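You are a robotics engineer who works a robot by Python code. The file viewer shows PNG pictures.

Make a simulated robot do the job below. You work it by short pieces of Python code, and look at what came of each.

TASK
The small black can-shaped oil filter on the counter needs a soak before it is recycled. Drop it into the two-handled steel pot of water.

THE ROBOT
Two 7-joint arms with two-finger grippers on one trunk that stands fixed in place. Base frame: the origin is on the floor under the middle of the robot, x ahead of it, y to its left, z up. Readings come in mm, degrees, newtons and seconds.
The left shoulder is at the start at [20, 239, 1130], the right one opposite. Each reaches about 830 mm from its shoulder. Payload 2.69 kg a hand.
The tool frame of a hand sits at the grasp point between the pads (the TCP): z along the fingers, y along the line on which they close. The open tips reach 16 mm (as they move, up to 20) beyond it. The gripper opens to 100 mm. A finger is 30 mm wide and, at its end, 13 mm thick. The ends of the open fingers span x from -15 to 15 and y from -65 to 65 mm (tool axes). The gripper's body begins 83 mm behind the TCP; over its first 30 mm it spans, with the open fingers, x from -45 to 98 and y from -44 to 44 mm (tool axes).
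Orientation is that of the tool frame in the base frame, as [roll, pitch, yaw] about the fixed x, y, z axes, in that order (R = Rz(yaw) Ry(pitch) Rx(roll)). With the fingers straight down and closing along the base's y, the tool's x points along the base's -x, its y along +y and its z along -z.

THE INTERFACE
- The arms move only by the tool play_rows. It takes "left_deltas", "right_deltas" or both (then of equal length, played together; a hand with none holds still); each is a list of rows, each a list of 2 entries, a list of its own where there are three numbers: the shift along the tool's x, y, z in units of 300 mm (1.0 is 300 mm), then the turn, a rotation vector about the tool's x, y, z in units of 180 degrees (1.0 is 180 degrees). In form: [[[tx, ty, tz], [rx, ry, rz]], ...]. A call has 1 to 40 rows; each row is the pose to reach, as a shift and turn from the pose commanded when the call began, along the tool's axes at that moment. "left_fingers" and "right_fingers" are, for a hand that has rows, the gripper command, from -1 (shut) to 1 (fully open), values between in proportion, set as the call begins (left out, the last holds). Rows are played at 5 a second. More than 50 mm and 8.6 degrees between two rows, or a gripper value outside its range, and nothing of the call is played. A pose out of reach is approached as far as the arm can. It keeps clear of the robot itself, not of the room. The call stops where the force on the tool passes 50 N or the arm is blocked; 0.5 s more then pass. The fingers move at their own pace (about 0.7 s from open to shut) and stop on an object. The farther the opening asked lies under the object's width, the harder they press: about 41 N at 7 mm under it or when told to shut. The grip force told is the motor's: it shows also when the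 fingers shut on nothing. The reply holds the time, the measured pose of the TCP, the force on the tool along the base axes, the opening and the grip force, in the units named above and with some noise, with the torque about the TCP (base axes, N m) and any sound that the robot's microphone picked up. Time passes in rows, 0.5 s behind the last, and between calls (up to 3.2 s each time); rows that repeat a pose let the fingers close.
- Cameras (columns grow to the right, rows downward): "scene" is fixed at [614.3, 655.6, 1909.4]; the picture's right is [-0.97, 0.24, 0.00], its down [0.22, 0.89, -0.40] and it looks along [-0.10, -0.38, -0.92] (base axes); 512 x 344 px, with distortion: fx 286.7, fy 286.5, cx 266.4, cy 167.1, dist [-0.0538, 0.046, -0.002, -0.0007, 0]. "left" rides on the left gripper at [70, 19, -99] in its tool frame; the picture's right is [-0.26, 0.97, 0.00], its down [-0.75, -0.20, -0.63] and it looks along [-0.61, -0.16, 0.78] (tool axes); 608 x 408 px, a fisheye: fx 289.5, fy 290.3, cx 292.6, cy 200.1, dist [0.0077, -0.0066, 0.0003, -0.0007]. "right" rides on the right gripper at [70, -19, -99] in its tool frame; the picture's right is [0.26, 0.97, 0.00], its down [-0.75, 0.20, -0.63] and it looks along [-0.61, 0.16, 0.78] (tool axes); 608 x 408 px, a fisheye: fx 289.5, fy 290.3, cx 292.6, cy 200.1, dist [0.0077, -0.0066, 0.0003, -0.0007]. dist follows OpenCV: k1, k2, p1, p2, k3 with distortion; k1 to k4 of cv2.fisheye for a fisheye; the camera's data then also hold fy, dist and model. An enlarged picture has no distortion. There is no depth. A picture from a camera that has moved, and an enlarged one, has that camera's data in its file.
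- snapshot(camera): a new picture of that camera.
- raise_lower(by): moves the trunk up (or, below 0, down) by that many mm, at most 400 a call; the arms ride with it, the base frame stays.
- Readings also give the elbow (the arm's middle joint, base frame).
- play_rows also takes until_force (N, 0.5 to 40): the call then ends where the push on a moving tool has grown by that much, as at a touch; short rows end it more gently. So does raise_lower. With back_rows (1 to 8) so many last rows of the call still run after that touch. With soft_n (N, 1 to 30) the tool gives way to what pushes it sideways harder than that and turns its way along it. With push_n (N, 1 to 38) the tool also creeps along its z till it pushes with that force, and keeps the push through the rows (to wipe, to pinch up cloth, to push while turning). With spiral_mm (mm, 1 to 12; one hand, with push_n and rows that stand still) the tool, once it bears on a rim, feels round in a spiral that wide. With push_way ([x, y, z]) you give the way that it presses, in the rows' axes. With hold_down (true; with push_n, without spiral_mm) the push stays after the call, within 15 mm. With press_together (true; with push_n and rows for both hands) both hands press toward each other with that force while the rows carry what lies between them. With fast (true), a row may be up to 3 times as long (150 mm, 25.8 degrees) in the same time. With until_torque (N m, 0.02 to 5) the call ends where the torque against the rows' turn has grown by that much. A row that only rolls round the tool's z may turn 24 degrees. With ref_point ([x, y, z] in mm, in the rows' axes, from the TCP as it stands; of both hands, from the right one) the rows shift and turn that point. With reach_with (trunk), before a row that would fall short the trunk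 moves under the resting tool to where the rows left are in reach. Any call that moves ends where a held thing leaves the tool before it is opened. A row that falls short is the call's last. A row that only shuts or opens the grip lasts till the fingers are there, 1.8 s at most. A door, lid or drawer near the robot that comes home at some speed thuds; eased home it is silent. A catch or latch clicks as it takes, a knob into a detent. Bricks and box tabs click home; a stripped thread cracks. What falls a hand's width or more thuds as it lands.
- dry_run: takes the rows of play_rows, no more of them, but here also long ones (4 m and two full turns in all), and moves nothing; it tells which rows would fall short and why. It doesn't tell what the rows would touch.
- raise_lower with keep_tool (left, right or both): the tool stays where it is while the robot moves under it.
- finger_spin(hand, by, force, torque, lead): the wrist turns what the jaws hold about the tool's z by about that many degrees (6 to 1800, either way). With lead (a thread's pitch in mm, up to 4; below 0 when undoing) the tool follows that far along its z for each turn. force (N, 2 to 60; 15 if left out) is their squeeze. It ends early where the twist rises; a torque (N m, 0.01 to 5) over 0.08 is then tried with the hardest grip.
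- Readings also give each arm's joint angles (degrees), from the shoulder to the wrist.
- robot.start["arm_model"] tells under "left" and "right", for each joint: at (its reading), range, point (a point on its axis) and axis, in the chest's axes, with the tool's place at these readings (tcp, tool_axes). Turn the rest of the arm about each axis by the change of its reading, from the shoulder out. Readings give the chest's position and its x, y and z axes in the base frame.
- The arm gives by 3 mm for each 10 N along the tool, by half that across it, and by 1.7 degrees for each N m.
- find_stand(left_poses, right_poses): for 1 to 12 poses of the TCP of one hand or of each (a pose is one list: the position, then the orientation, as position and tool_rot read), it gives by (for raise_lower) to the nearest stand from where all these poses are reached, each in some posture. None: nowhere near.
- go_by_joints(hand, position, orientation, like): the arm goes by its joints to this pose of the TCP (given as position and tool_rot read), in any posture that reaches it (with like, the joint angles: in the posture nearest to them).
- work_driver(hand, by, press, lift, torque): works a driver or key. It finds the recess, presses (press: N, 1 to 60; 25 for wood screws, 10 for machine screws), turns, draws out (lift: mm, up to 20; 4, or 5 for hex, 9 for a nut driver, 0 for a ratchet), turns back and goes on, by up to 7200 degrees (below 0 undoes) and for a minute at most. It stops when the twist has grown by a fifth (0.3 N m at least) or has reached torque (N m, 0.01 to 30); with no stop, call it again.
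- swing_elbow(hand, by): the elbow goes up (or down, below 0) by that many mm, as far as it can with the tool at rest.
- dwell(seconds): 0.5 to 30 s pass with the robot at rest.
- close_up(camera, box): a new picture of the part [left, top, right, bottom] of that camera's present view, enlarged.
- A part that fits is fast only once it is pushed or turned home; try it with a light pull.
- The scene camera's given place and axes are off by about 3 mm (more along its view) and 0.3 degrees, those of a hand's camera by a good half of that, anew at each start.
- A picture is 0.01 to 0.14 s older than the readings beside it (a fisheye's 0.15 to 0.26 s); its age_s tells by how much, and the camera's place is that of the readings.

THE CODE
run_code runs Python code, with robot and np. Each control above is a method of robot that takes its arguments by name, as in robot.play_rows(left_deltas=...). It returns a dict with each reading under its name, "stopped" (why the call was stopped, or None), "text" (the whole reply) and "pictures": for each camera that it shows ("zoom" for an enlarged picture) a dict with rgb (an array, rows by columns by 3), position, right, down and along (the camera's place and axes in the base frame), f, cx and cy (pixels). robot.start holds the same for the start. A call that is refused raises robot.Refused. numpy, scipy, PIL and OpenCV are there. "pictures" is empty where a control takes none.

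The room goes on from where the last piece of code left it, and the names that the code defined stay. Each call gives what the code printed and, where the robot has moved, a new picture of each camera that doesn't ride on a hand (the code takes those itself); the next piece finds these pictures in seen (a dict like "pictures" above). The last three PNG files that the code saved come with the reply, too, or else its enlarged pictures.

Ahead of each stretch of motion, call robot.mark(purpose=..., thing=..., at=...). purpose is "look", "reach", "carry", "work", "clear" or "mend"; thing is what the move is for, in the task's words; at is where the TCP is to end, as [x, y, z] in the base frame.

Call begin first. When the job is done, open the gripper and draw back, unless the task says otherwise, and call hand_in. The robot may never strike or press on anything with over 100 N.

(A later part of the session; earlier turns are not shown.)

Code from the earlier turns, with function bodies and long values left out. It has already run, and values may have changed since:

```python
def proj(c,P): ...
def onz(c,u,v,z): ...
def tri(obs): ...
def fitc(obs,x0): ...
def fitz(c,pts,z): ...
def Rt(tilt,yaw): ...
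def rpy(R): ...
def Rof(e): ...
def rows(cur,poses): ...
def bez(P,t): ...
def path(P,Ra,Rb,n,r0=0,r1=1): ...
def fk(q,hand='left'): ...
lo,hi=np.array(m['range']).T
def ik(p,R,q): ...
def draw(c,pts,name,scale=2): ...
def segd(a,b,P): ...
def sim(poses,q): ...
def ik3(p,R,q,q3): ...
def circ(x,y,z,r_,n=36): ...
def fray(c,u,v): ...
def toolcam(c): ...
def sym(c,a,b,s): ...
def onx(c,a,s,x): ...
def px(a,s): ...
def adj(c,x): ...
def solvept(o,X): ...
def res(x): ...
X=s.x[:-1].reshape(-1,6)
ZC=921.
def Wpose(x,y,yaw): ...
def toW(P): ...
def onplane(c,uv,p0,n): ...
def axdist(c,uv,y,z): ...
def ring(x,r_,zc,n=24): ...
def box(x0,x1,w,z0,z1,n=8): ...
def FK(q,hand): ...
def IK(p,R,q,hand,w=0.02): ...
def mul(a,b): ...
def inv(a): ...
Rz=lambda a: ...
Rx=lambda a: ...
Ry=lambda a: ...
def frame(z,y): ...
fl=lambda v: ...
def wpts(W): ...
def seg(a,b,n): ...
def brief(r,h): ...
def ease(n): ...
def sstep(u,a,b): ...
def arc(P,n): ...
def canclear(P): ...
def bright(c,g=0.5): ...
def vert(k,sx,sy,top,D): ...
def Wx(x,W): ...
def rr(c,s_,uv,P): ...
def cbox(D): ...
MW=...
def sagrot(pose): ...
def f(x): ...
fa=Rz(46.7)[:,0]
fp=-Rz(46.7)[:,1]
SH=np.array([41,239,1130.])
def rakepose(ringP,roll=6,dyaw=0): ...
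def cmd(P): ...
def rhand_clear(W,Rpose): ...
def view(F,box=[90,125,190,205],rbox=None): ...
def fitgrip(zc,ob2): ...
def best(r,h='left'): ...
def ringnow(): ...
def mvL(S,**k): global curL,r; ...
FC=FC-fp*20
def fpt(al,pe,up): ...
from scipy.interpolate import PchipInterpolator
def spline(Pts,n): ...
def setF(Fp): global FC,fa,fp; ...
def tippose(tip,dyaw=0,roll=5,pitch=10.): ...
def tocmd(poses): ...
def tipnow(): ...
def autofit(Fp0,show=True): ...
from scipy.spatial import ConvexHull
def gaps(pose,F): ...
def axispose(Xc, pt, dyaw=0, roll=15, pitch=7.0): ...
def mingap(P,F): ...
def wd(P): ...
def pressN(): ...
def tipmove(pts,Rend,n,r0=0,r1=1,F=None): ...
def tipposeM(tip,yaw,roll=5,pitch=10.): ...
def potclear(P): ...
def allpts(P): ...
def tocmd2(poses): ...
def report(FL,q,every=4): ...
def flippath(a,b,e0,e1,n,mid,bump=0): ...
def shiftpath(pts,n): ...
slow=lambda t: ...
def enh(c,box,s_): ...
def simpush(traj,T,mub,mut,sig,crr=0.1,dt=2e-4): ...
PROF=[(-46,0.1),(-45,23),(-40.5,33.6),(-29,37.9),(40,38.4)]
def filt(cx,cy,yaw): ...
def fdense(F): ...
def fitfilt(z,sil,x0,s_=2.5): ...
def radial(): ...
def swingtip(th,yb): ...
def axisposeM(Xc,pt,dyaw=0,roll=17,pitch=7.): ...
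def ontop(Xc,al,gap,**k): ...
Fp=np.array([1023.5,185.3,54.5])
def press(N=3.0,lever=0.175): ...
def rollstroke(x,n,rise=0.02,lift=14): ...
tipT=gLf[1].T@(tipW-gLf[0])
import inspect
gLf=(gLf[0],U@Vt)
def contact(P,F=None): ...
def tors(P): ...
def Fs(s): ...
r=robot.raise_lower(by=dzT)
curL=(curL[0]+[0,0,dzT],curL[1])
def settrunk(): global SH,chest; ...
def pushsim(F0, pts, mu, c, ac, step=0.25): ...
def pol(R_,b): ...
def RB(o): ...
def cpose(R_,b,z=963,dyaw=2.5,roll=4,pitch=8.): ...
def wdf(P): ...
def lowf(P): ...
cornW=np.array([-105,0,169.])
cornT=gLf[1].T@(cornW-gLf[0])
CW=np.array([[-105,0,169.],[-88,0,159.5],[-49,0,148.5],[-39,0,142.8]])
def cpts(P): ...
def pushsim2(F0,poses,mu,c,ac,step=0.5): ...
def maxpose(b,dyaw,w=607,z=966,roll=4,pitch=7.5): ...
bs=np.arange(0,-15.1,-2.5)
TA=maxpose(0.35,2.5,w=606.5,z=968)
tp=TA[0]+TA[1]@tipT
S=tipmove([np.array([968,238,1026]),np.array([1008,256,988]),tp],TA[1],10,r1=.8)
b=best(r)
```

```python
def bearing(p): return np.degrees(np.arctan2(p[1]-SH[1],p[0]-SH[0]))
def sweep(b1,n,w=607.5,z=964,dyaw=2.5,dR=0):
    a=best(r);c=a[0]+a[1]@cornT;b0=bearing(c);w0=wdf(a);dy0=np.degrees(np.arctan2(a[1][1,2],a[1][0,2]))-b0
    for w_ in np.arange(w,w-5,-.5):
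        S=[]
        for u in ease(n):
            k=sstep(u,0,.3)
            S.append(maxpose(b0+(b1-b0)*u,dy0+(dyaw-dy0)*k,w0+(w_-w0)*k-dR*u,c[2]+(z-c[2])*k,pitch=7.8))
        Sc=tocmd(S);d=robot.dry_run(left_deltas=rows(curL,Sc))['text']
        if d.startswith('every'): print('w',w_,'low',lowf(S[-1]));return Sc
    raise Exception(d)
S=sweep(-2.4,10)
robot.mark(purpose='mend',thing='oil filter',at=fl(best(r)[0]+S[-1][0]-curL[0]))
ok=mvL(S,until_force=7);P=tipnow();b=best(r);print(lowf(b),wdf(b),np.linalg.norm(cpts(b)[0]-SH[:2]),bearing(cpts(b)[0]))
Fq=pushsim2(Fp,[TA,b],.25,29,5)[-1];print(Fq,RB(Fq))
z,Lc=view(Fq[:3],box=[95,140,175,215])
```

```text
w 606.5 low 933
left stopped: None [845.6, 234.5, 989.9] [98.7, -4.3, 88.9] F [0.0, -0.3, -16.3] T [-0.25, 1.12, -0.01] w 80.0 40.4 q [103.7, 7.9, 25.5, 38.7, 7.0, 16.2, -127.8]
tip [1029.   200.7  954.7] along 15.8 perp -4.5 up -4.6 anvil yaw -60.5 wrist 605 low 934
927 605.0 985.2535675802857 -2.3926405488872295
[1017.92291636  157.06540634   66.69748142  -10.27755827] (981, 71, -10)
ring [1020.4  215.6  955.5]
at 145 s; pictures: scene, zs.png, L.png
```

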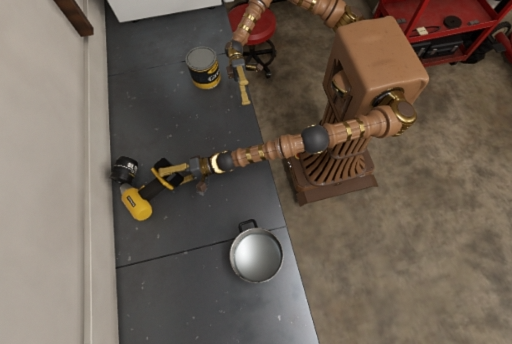

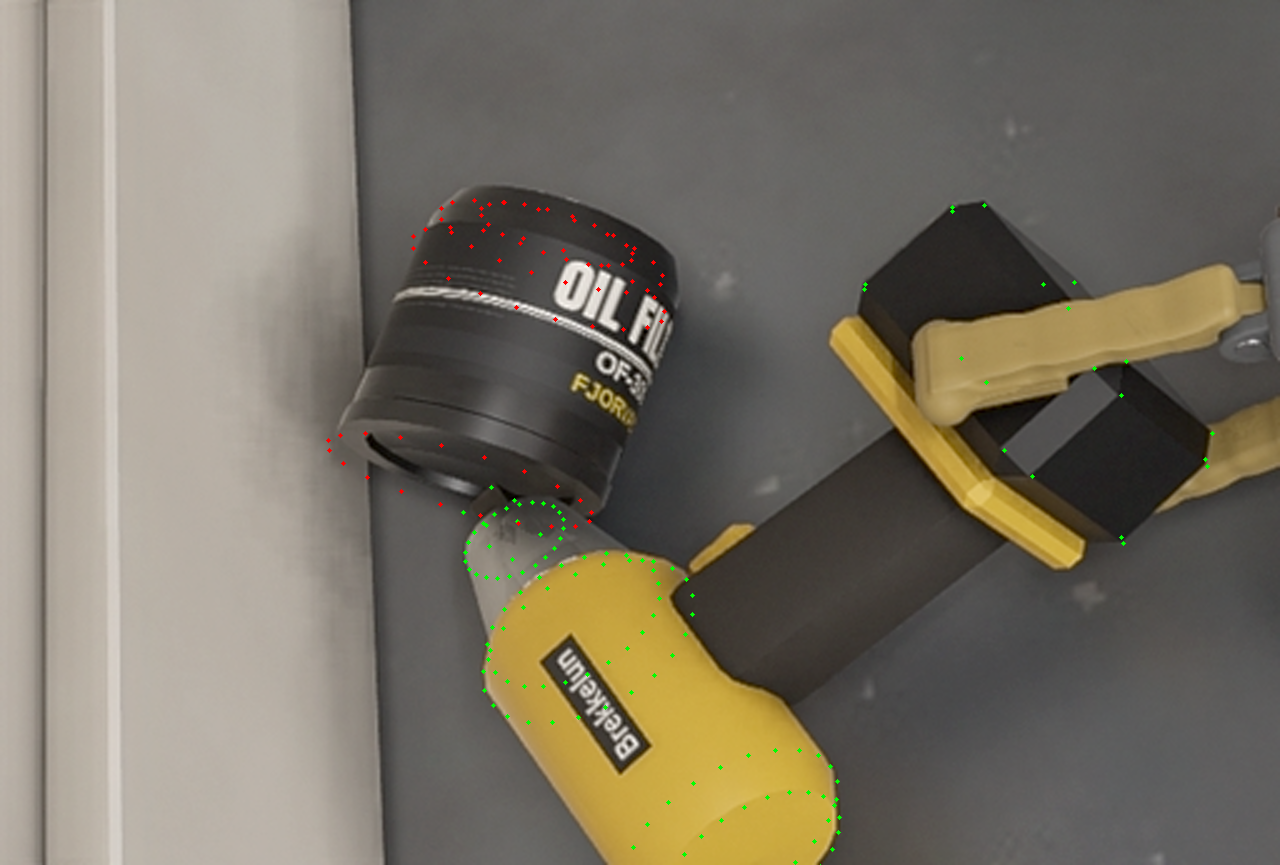

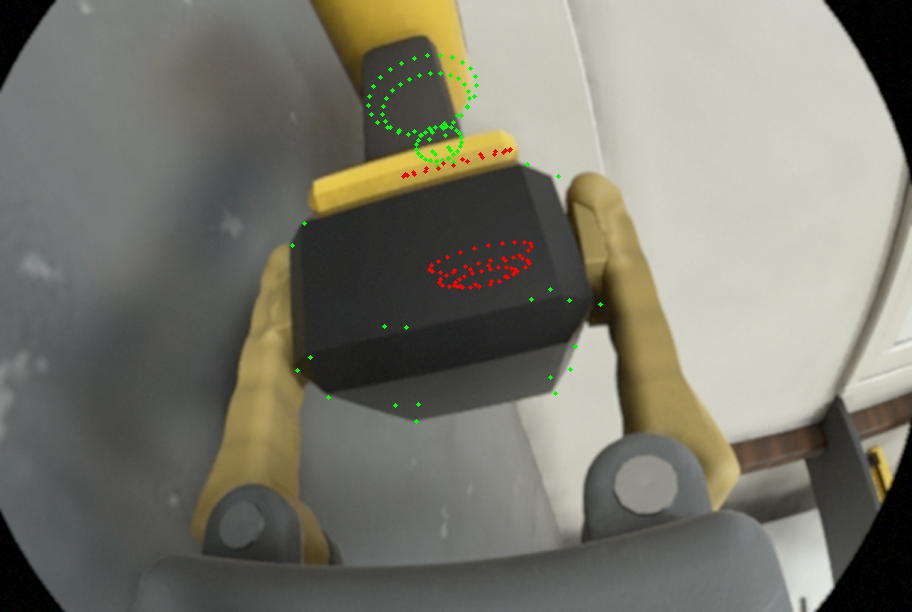

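```python
Fp,res=fitfilt(z,[(337,437),(352,402),(394,297),(425,228),(445,201),(480,186),(540,191),(600,210),(650,238),(676,275),(672,330),(641,410),(612,497),(597,515),(400,480)],Fq[:3]);print(Fp,res,RB(np.r_[Fp,0]));setF(Fp);tipnow();print(contact(best(r)),gaps(best(r),Fp),(cpts(best(r))-FC[:2])@np.c_[fa[:2],fp[:2]])
from scipy.ndimage import gaussian_filter,map_coordinates
from scipy.optimize import minimize
PF=np.vstack([ring(x,r_+.3,38.3,48) for x,r_ in PROF[1:]])
def outline(z,x):
    Q=proj(z,np.array([x[0],x[1],ZC])+PF@Rz(x[2]).T);V=Q[ConvexHull(Q).vertices];V=np.vstack([V,V[:1]])
    s=np.r_[0,np.cumsum(np.linalg.norm(np.diff(V,axis=0),axis=1))];t=np.linspace(0,s[-1],160,endpoint=False)
    P=np.c_[np.interp(t,s,V[:,0]),np.interp(t,s,V[:,1])];T=np.roll(P,-1,0)-np.roll(P,1,0);T/=np.linalg.norm(T,axis=1)[:,None]
    return P,np.c_[T[:,1],-T[:,0]]
def track(F0,span=8,aspan=8,wr=True):
    z=autofit(F0,show=False);g=np.log(z['rgb'].astype(float).mean(2)+8);mask=np.ones(g.shape,np.uint8)
    import cv2
    if wr:
        Q=proj(z,wpts(mul(best(r),inv(gLf)))[MW[:,2]>100]);cv2.fillConvexPoly(mask,Q[ConvexHull(Q).vertices].astype(np.int32),0);mask=cv2.erode(mask,np.ones((13,13),np.uint8))
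    def cost(x,G,d):
        P,N=outline(z,x);f=lambda A,I:map_coordinates(I,[A[:,1],A[:,0]],order=1,mode='nearest')
        return -(np.tanh((f(P+d*N,G)-f(P-d*N,G))/.35)*f(P,mask)).mean()
    G=gaussian_filter(g,2.5)
    C=sorted([(cost(np.array(F0)+[dx,dy,da],G,4),dx,dy,da) for dx in np.arange(-span,span+1,4) for dy in np.arange(-span,span+1,4) for da in np.arange(-aspan,aspan+1,4)])
    x=np.array(F0)+C[0][1:]
    for sg,d in ((2,3),(1,1.5)):
        G=gaussian_filter(g,sg);s=minimize(cost,x,args=(G,d),method='Nelder-Mead',options=dict(initial_simplex=np.vstack([x,x+np.eye(3)*1.5])));x=s.x
    draw(bright(z,.7),[(filt(*x),(255,0,0))]+([(wpts(mul(best(r),inv(gLf))),(0,255,0))] if wr else []),'zs.png',2.5);print('filter',np.round(x,1),round(s.fun,2),RB(np.r_[x,0]));return x
track(Fq[:3])
a=best(r)
Ps=[a]+[maxpose(b,2.5,605.5) for b in (-4,-6,-8,-10)]
for c,mu,ac in ((29,.12,0),(29,.12,5),(29,.25,0),(29,.25,5),(29,.4,0)): print(c,mu,ac,[RB(x) for x in pushsim2(Fp,Ps,mu,c,ac)])
```

```text
[1013.57344218  154.5979464    67.33275429] [ 1.4  0.3  0.4 -0.7  1.   1.2  1.   0.3  0.2  0.2  1.3  0.1  0.6  0.6
  1.5] (977, 72, 0)
tip [1029.   200.7  954.7] along 48.5 perp -3.5 up -4.6 anvil yaw -60.5 wrist 605 low 934
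(np.float64(3.1), 'anvil', 'Xc -108 al 40 pe -5') {'body': 32.6, 'cone': 6.8, 'anvil': 3.1, 'batt': 67.0, 'handle': 65.6, 'trig': 51.6, 'hull': -14.2} [[ 44.06464539  -6.77082227]
 [ 46.80182089 -25.66251631]
 [ 61.67021486 -62.59176273]
 [ 63.19138576 -73.77089991]]
filter [1011.   155.    65.1] -0.38 (975, 70, 0)
29 0.12 0 [(973, 70, 0), (964, 63, 6), (953, 62, 17), (942, 52, 24)]
29 0.12 5 [(973, 70, 0), (963, 63, 7), (952, 62, 18), (940, 51, 25)]
29 0.25 0 [(975, 66, -5), (968, 64, 1), (961, 63, 8), (954, 59, 14)]
29 0.25 5 [(974, 67, -4), (968, 64, 1), (961, 63, 9), (953, 59, 15)]
29 0.4 0 [(975, 66, -5), (971, 63, -3), (969, 63, 0), (966, 63, 3)]
at 145 s; pictures: zs.png
```

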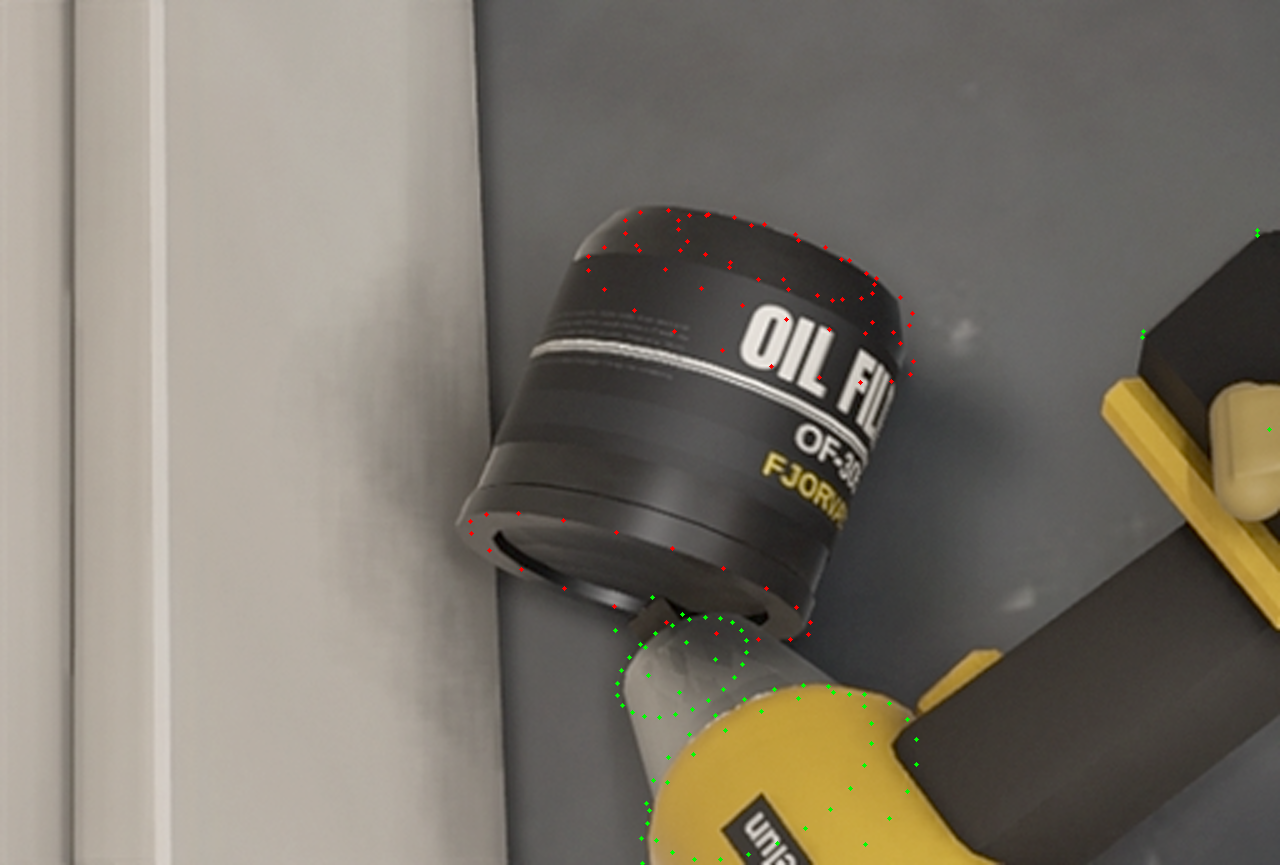

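```python
src=inspect.getsource(pushsim2).replace('(40-ac)','(43.5-ac)').replace('<38:','<36:');exec(src)
a0=best(r)
S=sweep(-5.6,10,z=961,dR=1)
robot.mark(purpose='mend',thing='oil filter',at=fl(best(r)[0]+S[-1][0]-curL[0]))
ok=mvL(S,until_force=7);b=best(r);print(lowf(b),wdf(b),np.linalg.norm(cpts(b)[0]-SH[:2]),bearing(cpts(b)[0]))
for mu in (.05,.25,.12):
    Fq=pushsim2(Fp,[a0,b],mu,29,3)[-1];print(mu,Fq,RB(Fq))
Fp=track(Fq[:3]);setF(Fp);tipnow();print((cpts(best(r))-FC[:2])@np.c_[fa[:2],fp[:2]])
```

```text
w 606.0 low 930
left stopped: None [845.3, 185.4, 992.4] [97.9, -3.7, 86.2] F [-0.6, -1.0, -13.8] T [-0.18, 1.01, -0.02] w 80.0 39.9 q [102.7, 6.3, 33.1, 38.7, 9.8, 17.6, -136.6]
930 605.6 987.1146377635537 -5.705710530011121
0.05 [994.31170464 106.99676351  57.63422422   5.37343452] (963, 66, 5)
0.25 [999.41908424 103.51903922  55.9283366   -2.10284347] (969, 64, -2)
0.12 [996.00713899 105.89671716  56.12364449   2.20405959] (965, 64, 2)
filter [995.8 106.3  58.2] -0.4 (965, 66, 0)
tip [1027.   143.5  961.2] along 48.0 perp 6.9 up 1.9 anvil yaw -63.1 wrist 606 low 939
[[ 43.21734862   4.16005974]
 [ 43.80694906 -14.98494108]
 [ 54.41574656 -53.48976733]
 [ 54.66672974 -64.80761159]]
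at 151 s; pictures: scene, zs.png
```

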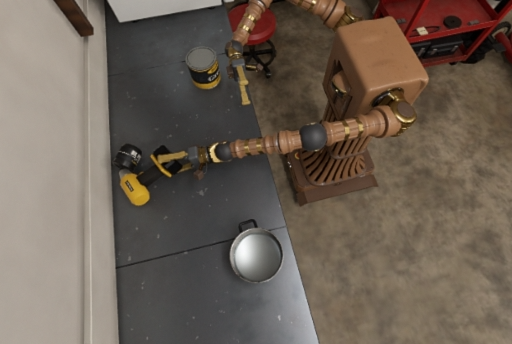

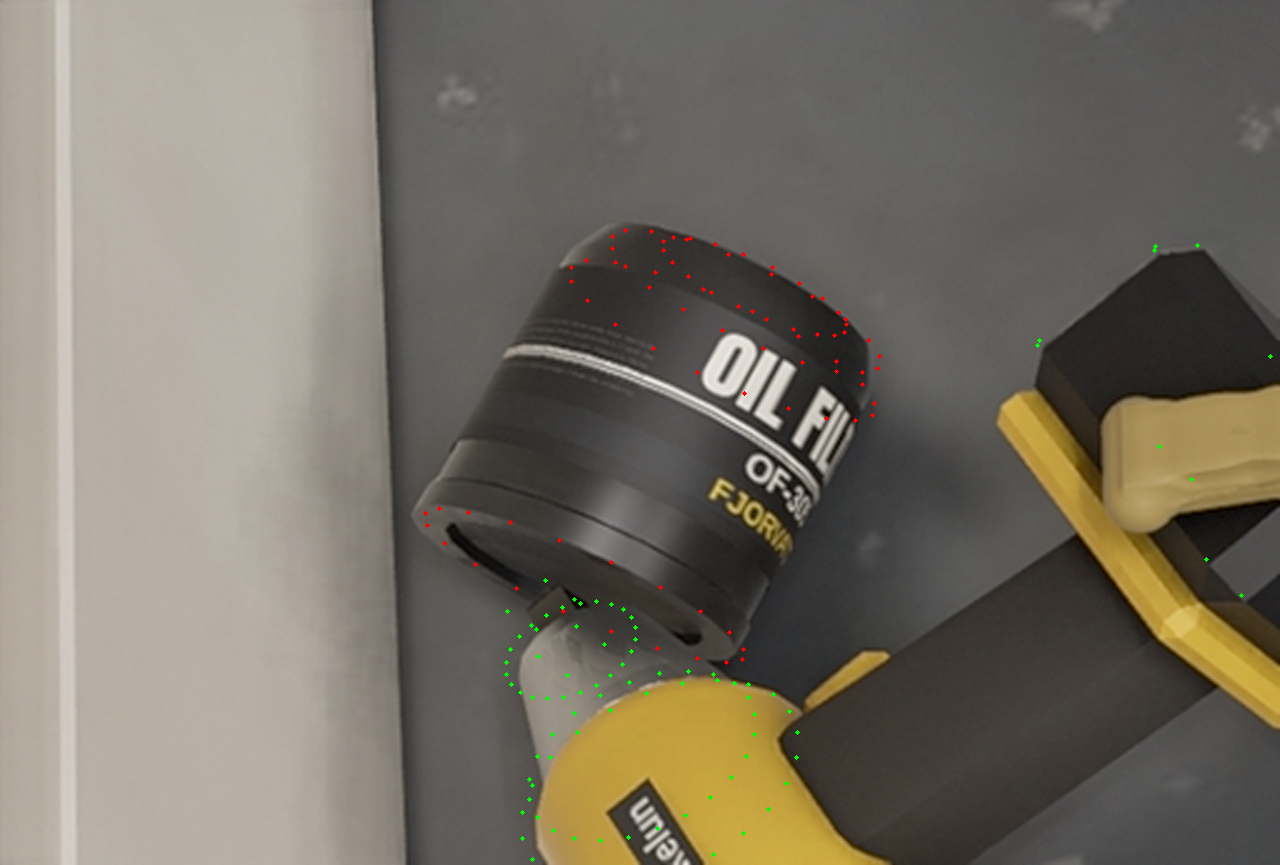

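```python
Fp=np.array([997.3,105.6,58.5]);setF(Fp)
CW=np.array([[-105,0,169.],[-88,0,159.5]]+[[x,0,159.5-(x+88)*11/39] for x in (-72,-64,-58,-53,-49)]+[[-44,0,145.6],[-39,0,142.8]])
ringcT=gLf[1].T@(CW[1]-gLf[0])
def pushpose(F,gam,pe,z=962,pitch=8.5,roll=4,al=43.8):
    a_=Rz(F[2])[:,0];p_=-Rz(F[2])[:,1];R=tipposeM(np.zeros(3),F[2]-90-gam+59.3,roll,pitch)[1]
    return np.array([F[0],F[1],z])+a_*(al+max(0,19*np.sin(np.radians(gam-29))))+p_*pe-R@ringcT,R
def state(F):
    b=best(r);W=mul(b,inv(gLf));ax=-W[1][:,0];p=W[0]+W[1]@CW[1]-[F[0],F[1],0]
    return F[2]-90-np.degrees(np.arctan2(ax[1],ax[0])),p@-Rz(F[2])[:,1],p@Rz(F[2])[:,0],p[2]
print(state(Fp))
def plan(F0,ks,th,gam,pe,ss):
    g0,p0,al0,z0=state(F0);f=lambda v0,v:PchipInterpolator([0]+ks,[v0]+v)
    TH,G,PE=f(F0[2],th),f(g0,gam),f(p0,pe);s=np.linspace(0,ks[-1],800);t=np.radians(TH(s));ds=s[1]
    x=F0[0]-np.r_[0,np.cumsum(np.cos(t[1:]))]*ds;y=F0[1]-np.r_[0,np.cumsum(np.sin(t[1:]))]*ds
    FF=[np.array([np.interp(v,s,x),np.interp(v,s,y),TH(v)]) for v in ss]
    return FF,[pushpose(F_,float(G(v)),float(PE(v))) for F_,v in zip(FF,ss)]
ss=np.arange(0,341,20)
FF,Ps=plan(Fp,[30,60,100,140,180,220,340],[57,49,34,19,7,2,2],[29,29,25,19,17,17,17],[-10,-6,3,8,7,4,3],ss)
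q=np.array(r['left_joint angles'])
for s_,F_,P in zip(ss,FF,Ps):
    q,e=IK(*P,q,'left');g=gaps(P,F_);Q=allpts(P)
    print(s_,np.round(F_),'w',wdf(P),'TCP',np.round(P[0]),'wrist',np.round(P[0]-205*P[1][:,2]),'trig',g['trig'],'batt',g['batt'],'pot',potclear(Q),np.round(q))
Ps[0]=best(r)
for c,mu,ac in ((29,.05,0),(29,.12,5),(22,.12,5),(35,.12,5),(29,.25,5)):
    o=pushsim2(Fp,Ps,mu,c,ac,1.);print(c,mu,ac,[(round(x[2]-F_[2]),round(x[3])) for x,F_ in zip(o,FF[1:])])
print(lo,hi)
```

```text
(np.float64(31.6121219724468), np.float64(-16.388933871828034), np.float64(43.742836923482585), np.float64(965.309930925307))
0 [997. 106.  58.] w 606.9 TCP [846. 188. 994.] wrist [ 644.  202. 1024.] trig 42.0 batt 57.4 pot 165 [ 101.    6.   33.   36.    9.   15. -136.]
20 [987.  89.  58.] w 601.9 TCP [839. 164. 994.] wrist [ 637.  172. 1024.] trig 37.1 batt 52.4 pot 185 [ 104.    3.   30.   40.   17.   20. -140.]
40 [976.  72.  55.] w 597.9 TCP [834. 151. 994.] wrist [ 632.  166. 1024.] trig 34.2 batt 49.5 pot 193 [ 104.    4.   32.   43.   13.   20. -138.]
60 [964.  56.  49.] w 597.8 TCP [833. 148. 994.] wrist [ 634.  186. 1024.] trig 32.0 batt 47.5 pot 189 [ 102.    9.   43.   43.   -3.   15. -135.]
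80 [950.  42.  42.] w 601.3 TCP [833. 142. 994.] wrist [ 638.  200. 1024.] trig 27.6 batt 42.8 pot 191 [  97.   13.   58.   41.  -18.    8. -136.]
100 [934.  30.  34.] w 604.3 TCP [830. 135. 994.] wrist [ 642.  210. 1024.] trig 22.7 batt 37.2 pot 180 [  92.   15.   74.   38.  -27.    1. -144.]
120 [916.  20.  26.] w 604.2 TCP [824. 128. 994.] wrist [ 642.  217. 1024.] trig 18.6 batt 31.9 pot 172 [  89.   16.   84.   39.  -30.   -5. -151.]
140 [898.  12.  19.] w 602.8 TCP [815. 123. 994.] wrist [ 641.  227. 1024.] trig 16.0 batt 27.8 pot 161 [  87.   18.   90.   40.  -30.  -10. -156.]
160 [879.   7.  12.] w 604.8 TCP [807. 124. 994.] wrist [ 643.  244. 1024.] trig 15.9 batt 26.7 pot 143 [  85.   19.   96.   38.  -29.  -18. -163.]
180 [859.   3.   7.] w 605.1 TCP [797. 127. 994.] wrist [ 643.  259. 1024.] trig 16.4 batt 26.9 pot 127 [  84.   20.   99.   38.  -28.  -24. -167.]
200 [839.   2.   4.] w 601.0 TCP [784. 130. 994.] wrist [ 639.  271. 1024.] trig 17.9 batt 28.3 pot 115 [  84.   22.  100.   41.  -28.  -27. -168.]
220 [819.   1.   2.] w 589.1 TCP [768. 132. 994.] wrist [ 626.  277. 1024.] trig 19.2 batt 29.5 pot 109 [  83.   27.   99.   48.  -28.  -26. -167.]
240 [799.  -0.   2.] w 569.2 TCP [748. 132. 994.] wrist [ 606.  277. 1024.] trig 19.5 batt 29.8 pot 110 [  84.   32.   96.   59.  -28.  -20. -164.]
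260 [779.  -1.   2.] w 549.3 TCP [728. 131. 994.] wrist [ 586.  276. 1024.] trig 19.7 batt 30.1 pot 110 [  85.   36.   94.   67.  -29.  -16. -161.]
280 [759.  -1.   2.] w 529.4 TCP [708. 131. 994.] wrist [ 566.  276. 1024.] trig 19.9 batt 30.2 pot 114 [  86.   40.   91.   74.  -29.  -12. -159.]
300 [739.  -2.   2.] w 509.4 TCP [688. 130. 994.] wrist [ 546.  275. 1024.] trig 20.0 batt 30.4 pot 120 [  88.   43.   88.   81.  -29.   -8. -158.]
320 [719.  -3.   2.] w 489.5 TCP [668. 129. 994.] wrist [ 526.  275. 1024.] trig 20.1 batt 30.5 pot 130 [  89.   46.   85.   87.  -29.   -5. -157.]
340 [699.  -4.   2.] w 469.6 TCP [648. 129. 994.] wrist [ 506.  274. 1024.] trig 20.1 batt 30.5 pot 141 [  92.   48.   82.   93.  -28.   -1. -156.]
29 0.05 0 [(-2, 6), (-1, 9), (-1, 11), (0, 16), (1, 21), (2, 23), (2, 22), (3, 22), (6, 22), (8, 21), (9, 19), (10, 16), (10, 13), (10, 10), (11, 7), (11, 4), (12, 2)]
29 0.12 5 [(-2, 5), (-2, 7), (-1, 9), (0, 13), (2, 16), (4, 18), (7, 18), (9, 16), (10, 14), (11, 11), (11, 8), (12, 6), (12, 4), (13, 3), (16, 2), (20, 1), (26, -1)]
22 0.12 5 [(-2, 6), (-2, 9), (-2, 12), (-1, 15), (-1, 19), (-3, 19), (-4, 20), (-3, 21), (-2, 22), (-2, 22), (-2, 23), (-2, 25), (-2, 26), (-2, 28), (0, 31), (0, 32), (0, 33)]
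35 0.12 5 [(-2, 5), (-1, 7), (-1, 8), (0, 12), (2, 15), (5, 17), (7, 17), (10, 15), (11, 13), (11, 10), (12, 7), (12, 5), (12, 4), (14, 2), (16, 1), (20, 0), (25, -2)]
29 0.25 5 [(-2, 3), (-2, 4), (-1, 4), (0, 5), (2, 6), (5, 5), (9, 5), (12, 5), (17, 5), (24, 5), (33, 4), (41, 1), (51, -3), (61, -10), (71, -20), (77, -35), (77, -54)]
[ -66.  -23. -147.    2. -164. -115. -172.] [170. 147. 147. 144. 164. 115. 172.]
at 151 s; pictures: none, as the robot has not moved
```

```python
def chunk(L,n,ks,th,gam,pe,**k):
    global Fp
    FF,Ps=plan(Fp,ks,th,gam,pe,L*ease(n));a0=best(r)
    S=tocmd(Ps);d=robot.dry_run(left_deltas=rows(curL,S))['text'];print(d,max(wdf(P) for P in Ps));assert d.startswith('every')
    robot.mark(purpose='mend',thing='oil filter',at=fl(Ps[-1][0]))
    ok=mvL(S,**k);b=best(r);print('low',lowf(b),'w',wdf(b),'err',np.round(b[0]+b[1]@ringcT-Ps[-1][0]-Ps[-1][1]@ringcT,1))
    Fq=pushsim2(Fp,[a0]+Ps[1:-1]+[b],.1,29,3)[-1];print('plan',np.round(FF[-1],1),'sim',np.round(Fq,1))
    x=track(Fq[:3]);Fp=x;setF(Fp);print('gam,pe,al,z',np.round(state(Fp),1),gaps(b,Fp));return ok
chunk(65,10,[30,60,100,140,180,220,340],[57,49,34,19,7,2,2],[29,29,25,19,17,17,17],[-10,-5,4,9,9,6,5],until_force=7)
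```

```text
every row is in reach 606.4
left stopped: None [837.5, 146.5, 993.4] [97.6, -4.1, 76.4] F [-1.1, -0.9, -16.2] T [-0.04, 1.16, 0.01] w 80.0 40.6 q [100.8, 9.1, 43.9, 40.3, -15.4, 13.1, -125.0]
low 930 w 603.2 err [ 3.6 -1.8  3.9]
plan [960.2  52.4  47.4] sim [963.9  50.7  46.8  14.8]
filter [968.   48.2  46.4] -0.42 (947, 58, 0)
gam,pe,al,z [ 29.3  -9.3  42.5 965.9] {'body': 15.6, 'cone': 2.6, 'anvil': 2.3, 'batt': 50.5, 'handle': 48.6, 'trig': 34.6, 'hull': -20.9}
at 154 s; pictures: scene, zs.png
```

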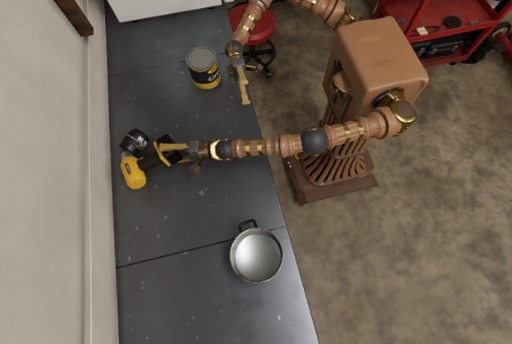

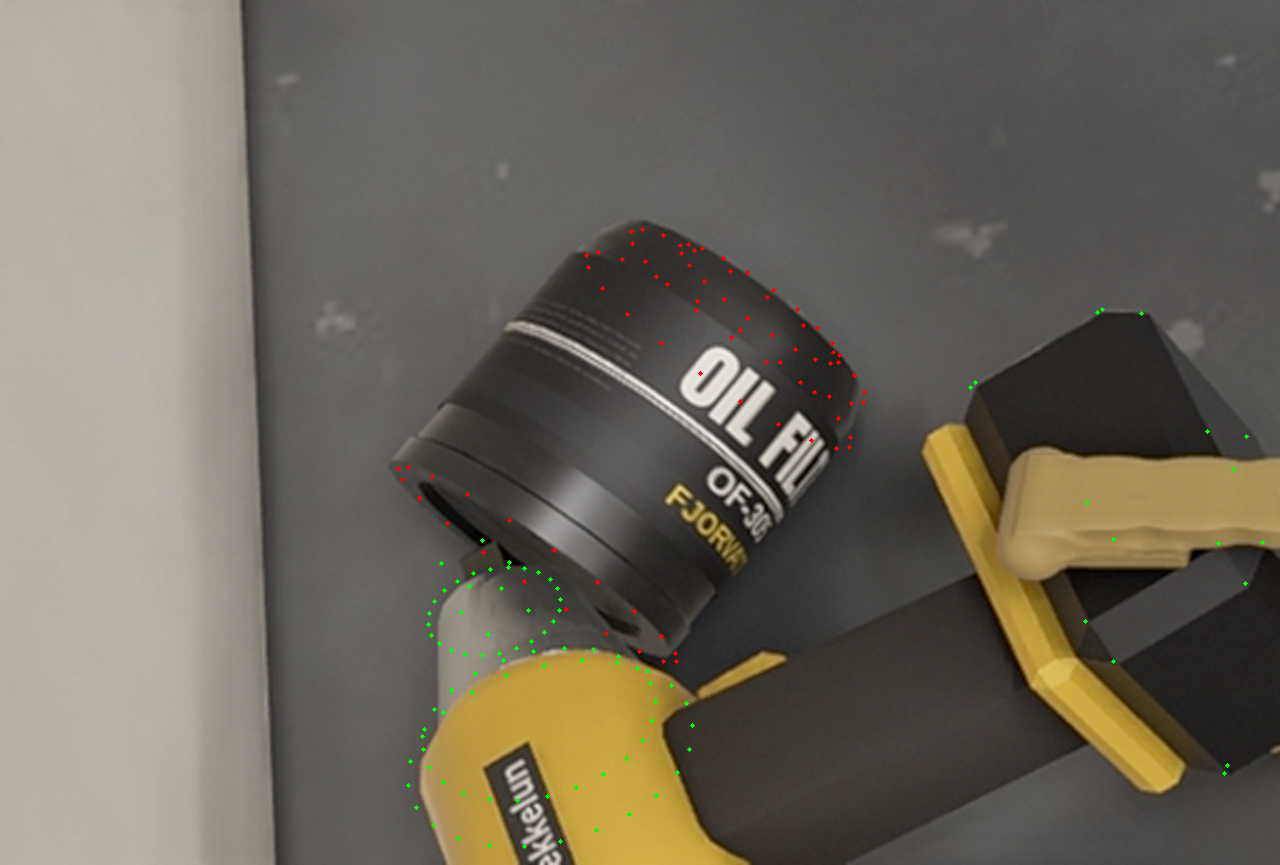

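```python
def trial(args,L=300):
    ss=np.arange(0,L+1,20);FF,Ps=plan(Fp,*args,ss);print([wdf(P) for P in Ps],np.round(FF[-1]));Ps[0]=best(r)
    for c,mu,ac in ((29,.12,5),(22,.12,5),(24,.2,5)):
        o=pushsim2(Fp,Ps,mu,c,ac,1.);print(c,mu,ac,[(round(x[2]-F_[2]),round(x[3])) for x,F_ in zip(o,FF[1:])])
    return max(wdf(P) for P in Ps[:5])
args=([30,70,110,150,190,300],[37.5,24,12,3,-3,-5],[28,21,17,17,17,17],[-1,7,9,9,7,4])
if trial(args)<606: chunk(70,10,*args,until_force=7)
```

```text
[605.8, 609.4, 611.4, 607.6, 602.9, 598.6, 598.7, 599.1, 597.4, 594.3, 580.6, 564.2, 547.1, 529.3, 510.9, 491.8] [684.  -1.  -5.]
29 0.12 5 [(-1, 13), (-1, 17), (0, 20), (-1, 20), (-1, 20), (-1, 20), (0, 20), (1, 20), (3, 20), (5, 20), (8, 20), (10, 19), (10, 17), (10, 14), (11, 12)]
22 0.12 5 [(-2, 14), (-1, 17), (-4, 19), (-5, 20), (-3, 23), (-2, 25), (-2, 27), (0, 30), (0, 31), (0, 32), (0, 32), (0, 33), (1, 35), (1, 35), (1, 35)]
24 0.2 5 [(-2, 12), (-1, 14), (-2, 15), (-1, 15), (2, 15), (7, 15), (10, 14), (11, 12), (11, 11), (12, 10), (12, 10), (12, 9), (12, 8), (12, 8), (12, 7)]
at 154 s; pictures: none, as the robot has not moved
```

```python
args=([35,75,115,155,195,300],[39,26,14,4,-3,-5],[28.5,21,17,17,17,17],[-3,6,9,9,8,5])
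if trial(args)<607: chunk(75,10,*args,until_force=7)
```

```text
[605.8, 603.5, 603.3, 599.9, 594.8, 589.8, 588.8, 590.9, 591.4, 592.1, 582.1, 565.8, 548.8, 531.2, 512.8, 493.6] [687.  -9.  -5.]
29 0.12 5 [(-2, 11), (-1, 14), (1, 19), (1, 20), (0, 19), (1, 19), (4, 19), (6, 19), (10, 19), (10, 16), (10, 14), (11, 12), (11, 10), (11, 8), (12, 6)]
22 0.12 5 [(-2, 12), (-2, 15), (-1, 18), (-4, 18), (-3, 21), (-2, 23), (-2, 25), (-2, 27), (0, 30), (0, 31), (0, 32), (0, 33), (0, 33), (1, 35), (1, 35)]
24 0.2 5 [(-2, 10), (-2, 11), (1, 14), (1, 14), (4, 14), (9, 14), (11, 12), (11, 11), (11, 11), (12, 10), (12, 10), (12, 9), (12, 8), (12, 8), (12, 7)]
every row is in reach 605.5
left stopped: None [817.6, 106.4, 992.8] [98.7, -4.0, 63.2] F [0.9, 3.1, -15.8] T [0.05, 0.94, 0.04] w 80.0 40.4 q [93.1, 15.6, 73.4, 42.9, -94.2, 0.8, -76.7]
low 930 w 599.2 err [ 1.5 -5.   0.5]
plan [908.8   2.9  26. ] sim [911.1  -3.3  27.2  24.4]
filter [911.4 -15.2  31.7] -0.25 (908, 48, 0)
gam,pe,al,z [ 28.   -1.4  48.9 962.5] {'body': 17.3, 'cone': 8.0, 'anvil': 7.1, 'batt': 42.6, 'handle': 43.8, 'trig': 29.8, 'hull': -23.7}
at 157 s; pictures: scene, zs.png
```

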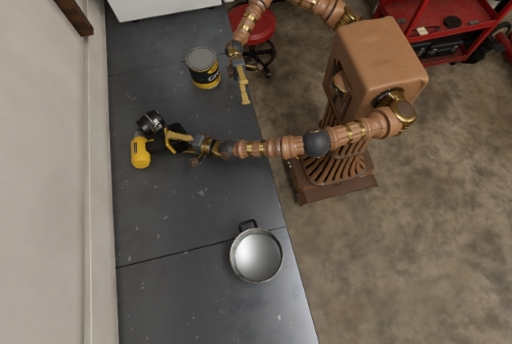

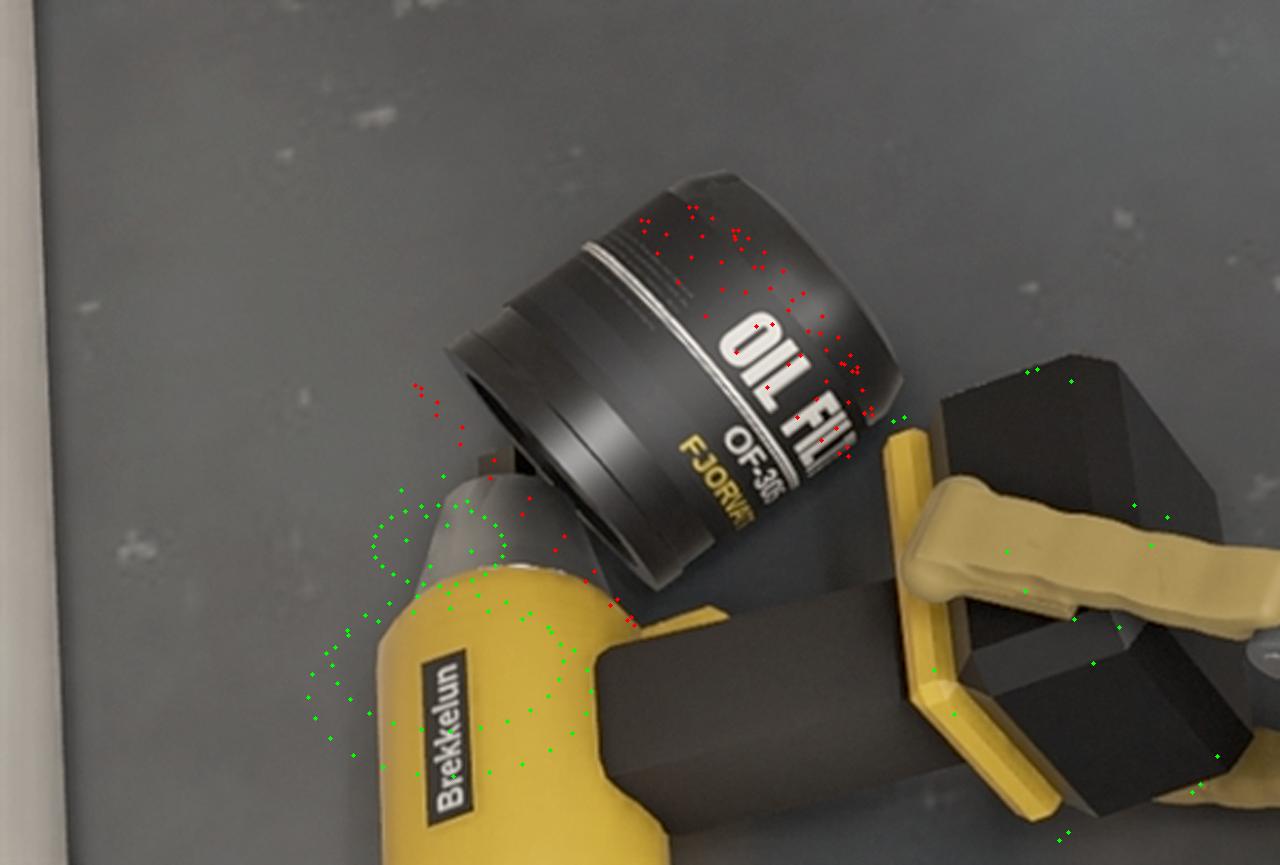

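```python
sn=robot.snapshot(camera='left');print(sn['text'][:600]);zc=sn['pictures']['left']
tc=toolcam(zc);Rc=np.c_[zc['right'],zc['down'],zc['along']]@np.c_[tc['right'],tc['down'],tc['along']].T
Tp=(zc['position']-Rc@tc['position'],Rc);print(Tp[0],rpy(Tp[1]))
print(r['text'])
Wn=mul(Tp,inv(gLf));draw(bright(zc,.7),[(wpts(Wn),(0,255,0))],'L.png',1.5)
z=adj(robot.close_up(camera='scene',box=[115,90,245,180])['pictures']['zoom'],X[0]);draw(bright(z,.7),[(wpts(Wn),(0,255,0))],'zs.png',2.5)
```

```text
taken
[809.75659112 101.21113691 985.4301325 ] [99.77493088 -2.6865232  61.62279269]
time: 157.1
left_position: [817.6, 106.4, 992.8]
left_tool_rot: [98.7, -4.0, 63.2]
left_contact_force: [0.9, 3.1, -15.8]
left_torque: [0.05, 0.94, 0.04]
left_gripper_width: 80.0
left_finger_force: 40.4
left_joint angles: [93.1, 15.6, 73.4, 42.9, -94.2, 0.8, -76.7]
left_elbow: [337.9, 296.3, 1070.5]
right_position: [528.9, -1.8, 1060.5]
right_tool_rot: [90.1, -0.3, 179.3]
right_contact_force: [-1.0, -0.3, -0.5]
right_torque: [0.05, 0.0, 0.05]
right_gripper_width: 99.5
right_finger_force: 0.1
right_joint angles: [115.9, 31.0, 51.2, 88.0, 45.4, -48.8, -30.8]
right_elbow: [288.6, -384.2, 1173.1]
left joints allow a turn about the tool's z of: [170.0, -220.0]
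trunk travel left (down, up): [-289.0, 401.0]
chest position: [20.1, 2.0, 1062.6]
chest axes: [[0.9998, 0.0, -0.0194], [0.0, 1.0, -0.0006], [0.0194, 0.0006, 0.9998]]
at 157 s; pictures: L.png, zs.png
```

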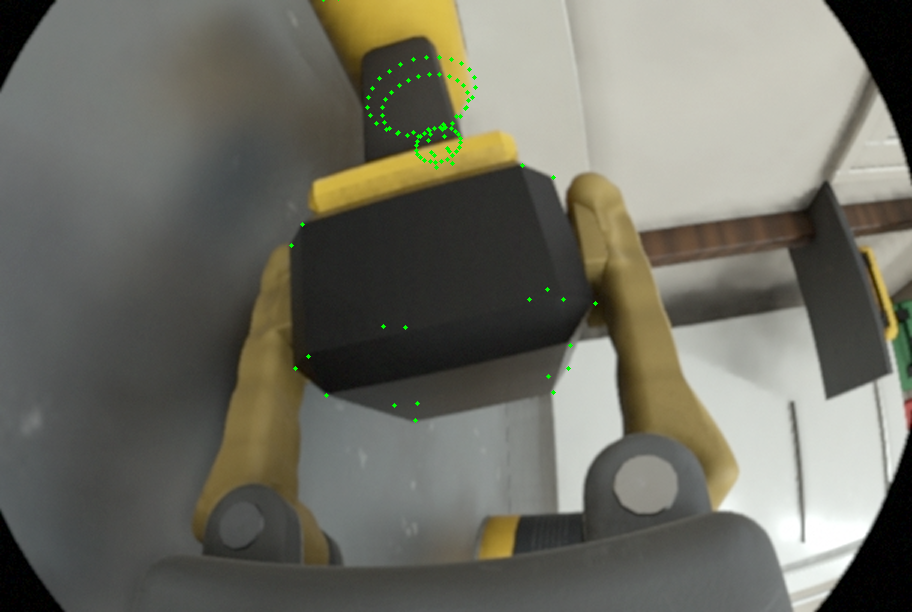

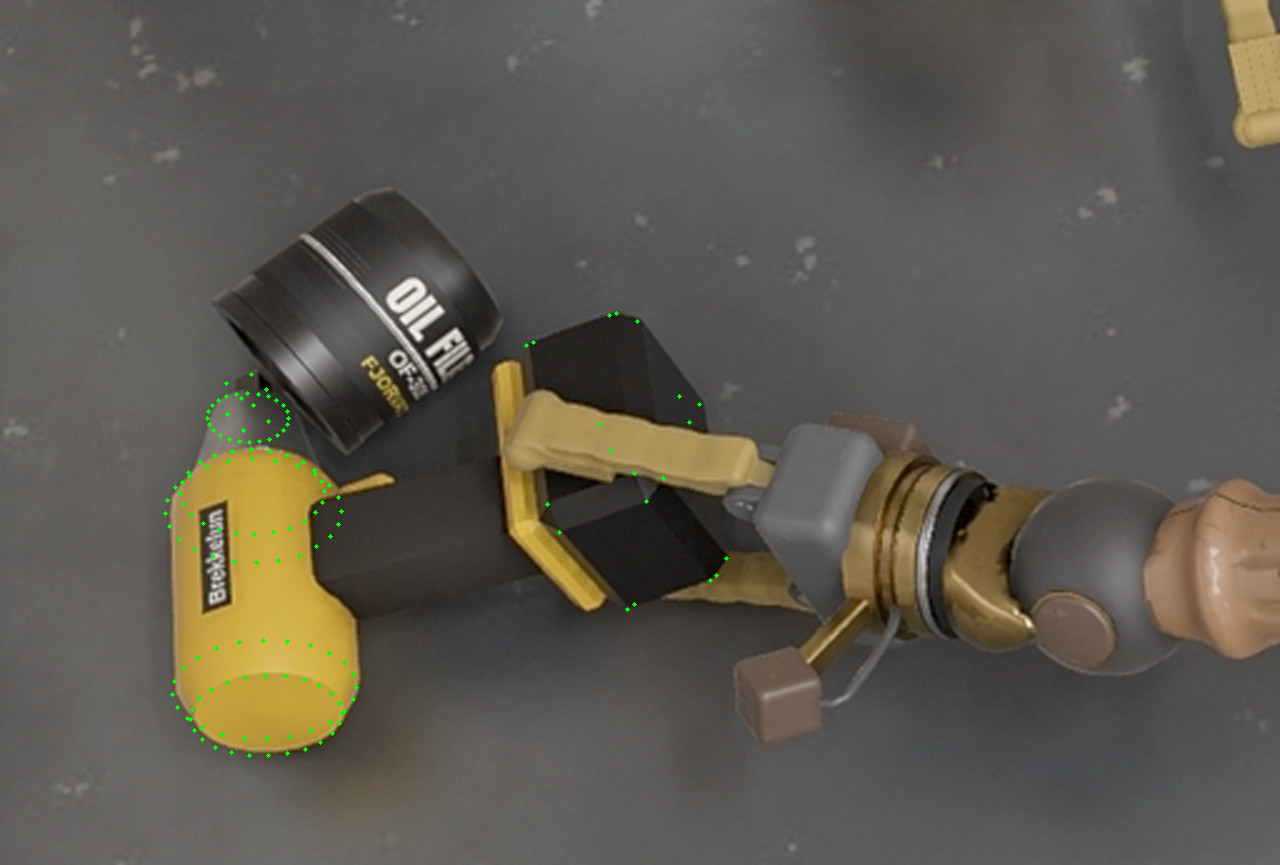

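```python
r=robot.dwell(seconds=0.5);print(r['text']);settrunk();b=best(r);print(lowf(b),allpts(b)[:,2].min(),wdf(b))
Fp=track([899,-22,27]);setF(Fp);print(np.round(state(Fp),1),gaps(b,Fp))
```

```text
time: 157.9
left_position: [809.7, 105.6, 990.2]
left_tool_rot: [99.7, -3.1, 62.0]
left_contact_force: [-0.5, 0.4, -15.2]
left_mean force: [-0.05, 0.99, -15.45]
left_torque: [0.24, 1.12, 0.0]
left_gripper_width: 80.0
left_finger_force: 40.0
left_joint angles: [103.9, 10.8, 40.7, 46.2, -75.7, 13.2, -65.0]
left_elbow: [333.0, 282.4, 1119.8]
right_position: [528.7, -1.8, 1060.6]
right_tool_rot: [90.1, -0.2, 179.3]
right_contact_force: [0.1, 0.6, 0.5]
right_mean force: [-0.16, -0.24, -0.08]
right_torque: [-0.01, 0.03, 0.03]
right_gripper_width: 99.5
right_finger_force: 0.0
right_joint angles: [115.7, 30.9, 51.0, 88.0, 45.6, -48.8, -31.1]
right_elbow: [289.8, -385.4, 1171.4]
trunk travel left (down, up): [-289.0, 401.0]
chest position: [20.6, 0.3, 1066.0]
chest axes: [[0.9998, 0.0, -0.0193], [0.0, 1.0, -0.0004], [0.0193, 0.0004, 0.9998]]
927 931.1268032139984 593.8
filter [902.1 -20.7  29. ] -0.51 (900, 46, 0)
[ 26.7  -5.8  48.4 957. ] {'body': 16.2, 'cone': 7.7, 'anvil': 7.0, 'batt': 44.5, 'handle': 46.1, 'trig': 32.1, 'hull': -22.1}
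at 158 s; pictures: scene, zs.png
```

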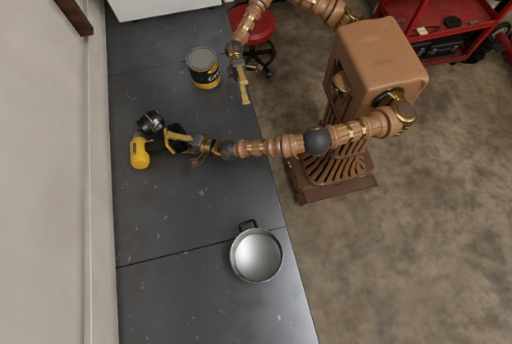

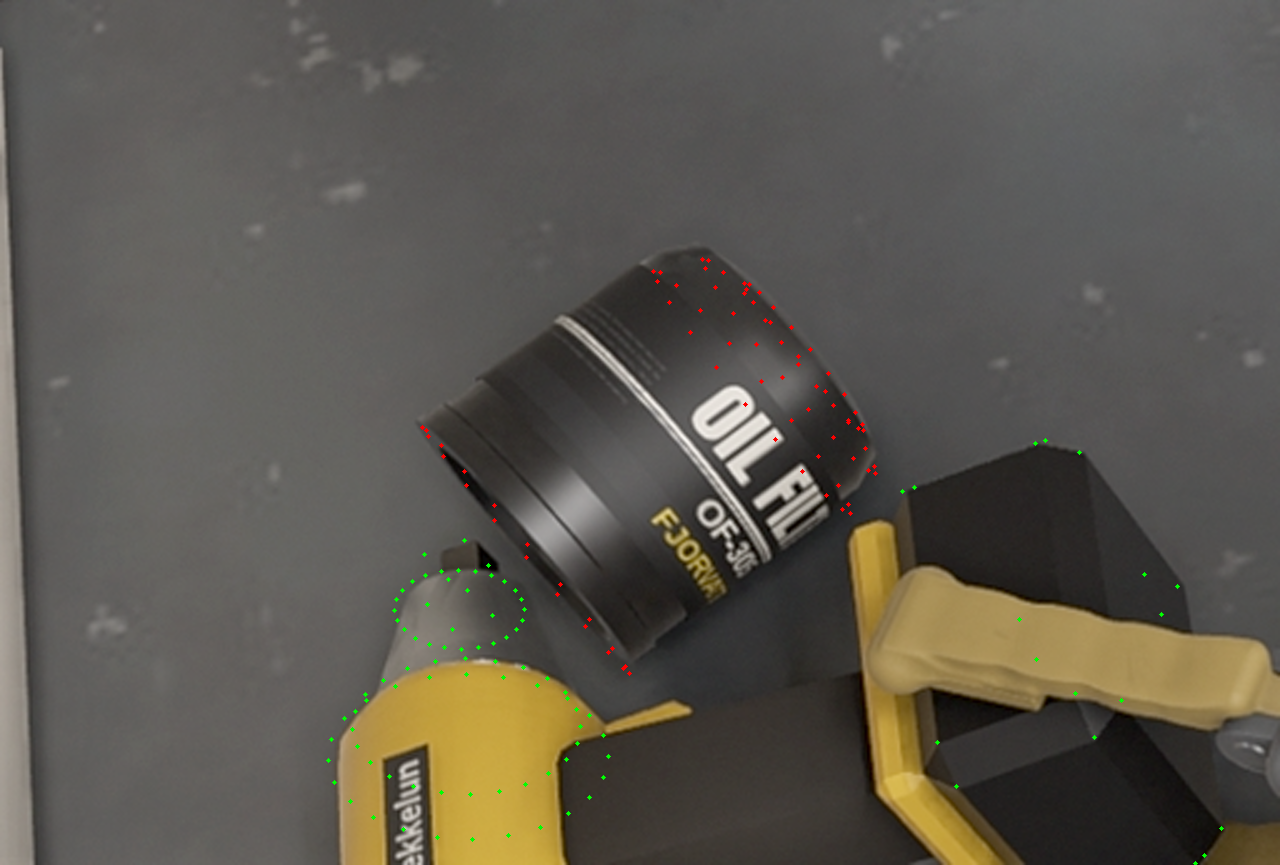

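```python
def pushpose(F,gam,pe,z=965,pitch=9,roll=4,al=43.8):
    a_=Rz(F[2])[:,0];p_=-Rz(F[2])[:,1];R=tipposeM(np.zeros(3),F[2]-90-gam+59.3,roll,pitch)[1]
    return np.array([F[0],F[1],z])+a_*(al+max(0,19*np.sin(np.radians(gam-29))))+p_*pe-R@ringcT,R
args=([20,45,85,125,165,240],[27,21,9,-2,-9,-10],[26,22,17,17,17,17],[1,8,12,12,10,7])
if trial(args,240)<607: chunk(85,12,*args,until_force=7)
```

```text
[591.5, 583.2, 575.0, 567.3, 562.7, 566.4, 571.2, 573.5, 571.2, 555.2, 537.7, 519.6, 500.7] [670. -36. -10.]
29 0.12 5 [(-1, 17), (-3, 20), (-5, 22), (-2, 24), (-2, 26), (-2, 27), (0, 29), (0, 30), (0, 31), (0, 31), (0, 32), (0, 33)]
22 0.12 5 [(-2, 17), (-7, 19), (-5, 23), (-3, 28), (0, 32), (1, 35), (1, 35), (1, 35), (1, 35), (1, 35), (1, 35), (1, 35)]
24 0.2 5 [(-4, 14), (-8, 16), (-5, 20), (-2, 22), (-2, 23), (-2, 24), (-2, 25), (-2, 26), (-2, 27), (0, 31), (0, 33), (1, 35)]
every row is in reach 590.8
left stopped: None [756.9, 67.1, 996.5] [98.5, -4.3, 51.8] F [0.6, -0.4, -16.4] T [0.51, 1.06, 0.06] w 80.0 40.4 q [108.0, 17.4, 46.0, 62.9, -76.7, 16.8, -74.6]
low 935 w 560.2 err [2.4 3.8 3. ]
plan [823.2 -50.7   9. ] sim [825.7 -54.4   7.4  21.8]
filter [831.1 -66.8  17.8] -0.39 (848, 39, 0)
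gam,pe,al,z [ 25.5  -2.   42.3 968. ] {'body': 9.4, 'cone': 2.4, 'anvil': 2.8, 'batt': 42.3, 'handle': 41.4, 'trig': 27.4, 'hull': -23.6}
at 162 s; pictures: scene, zs.png
```

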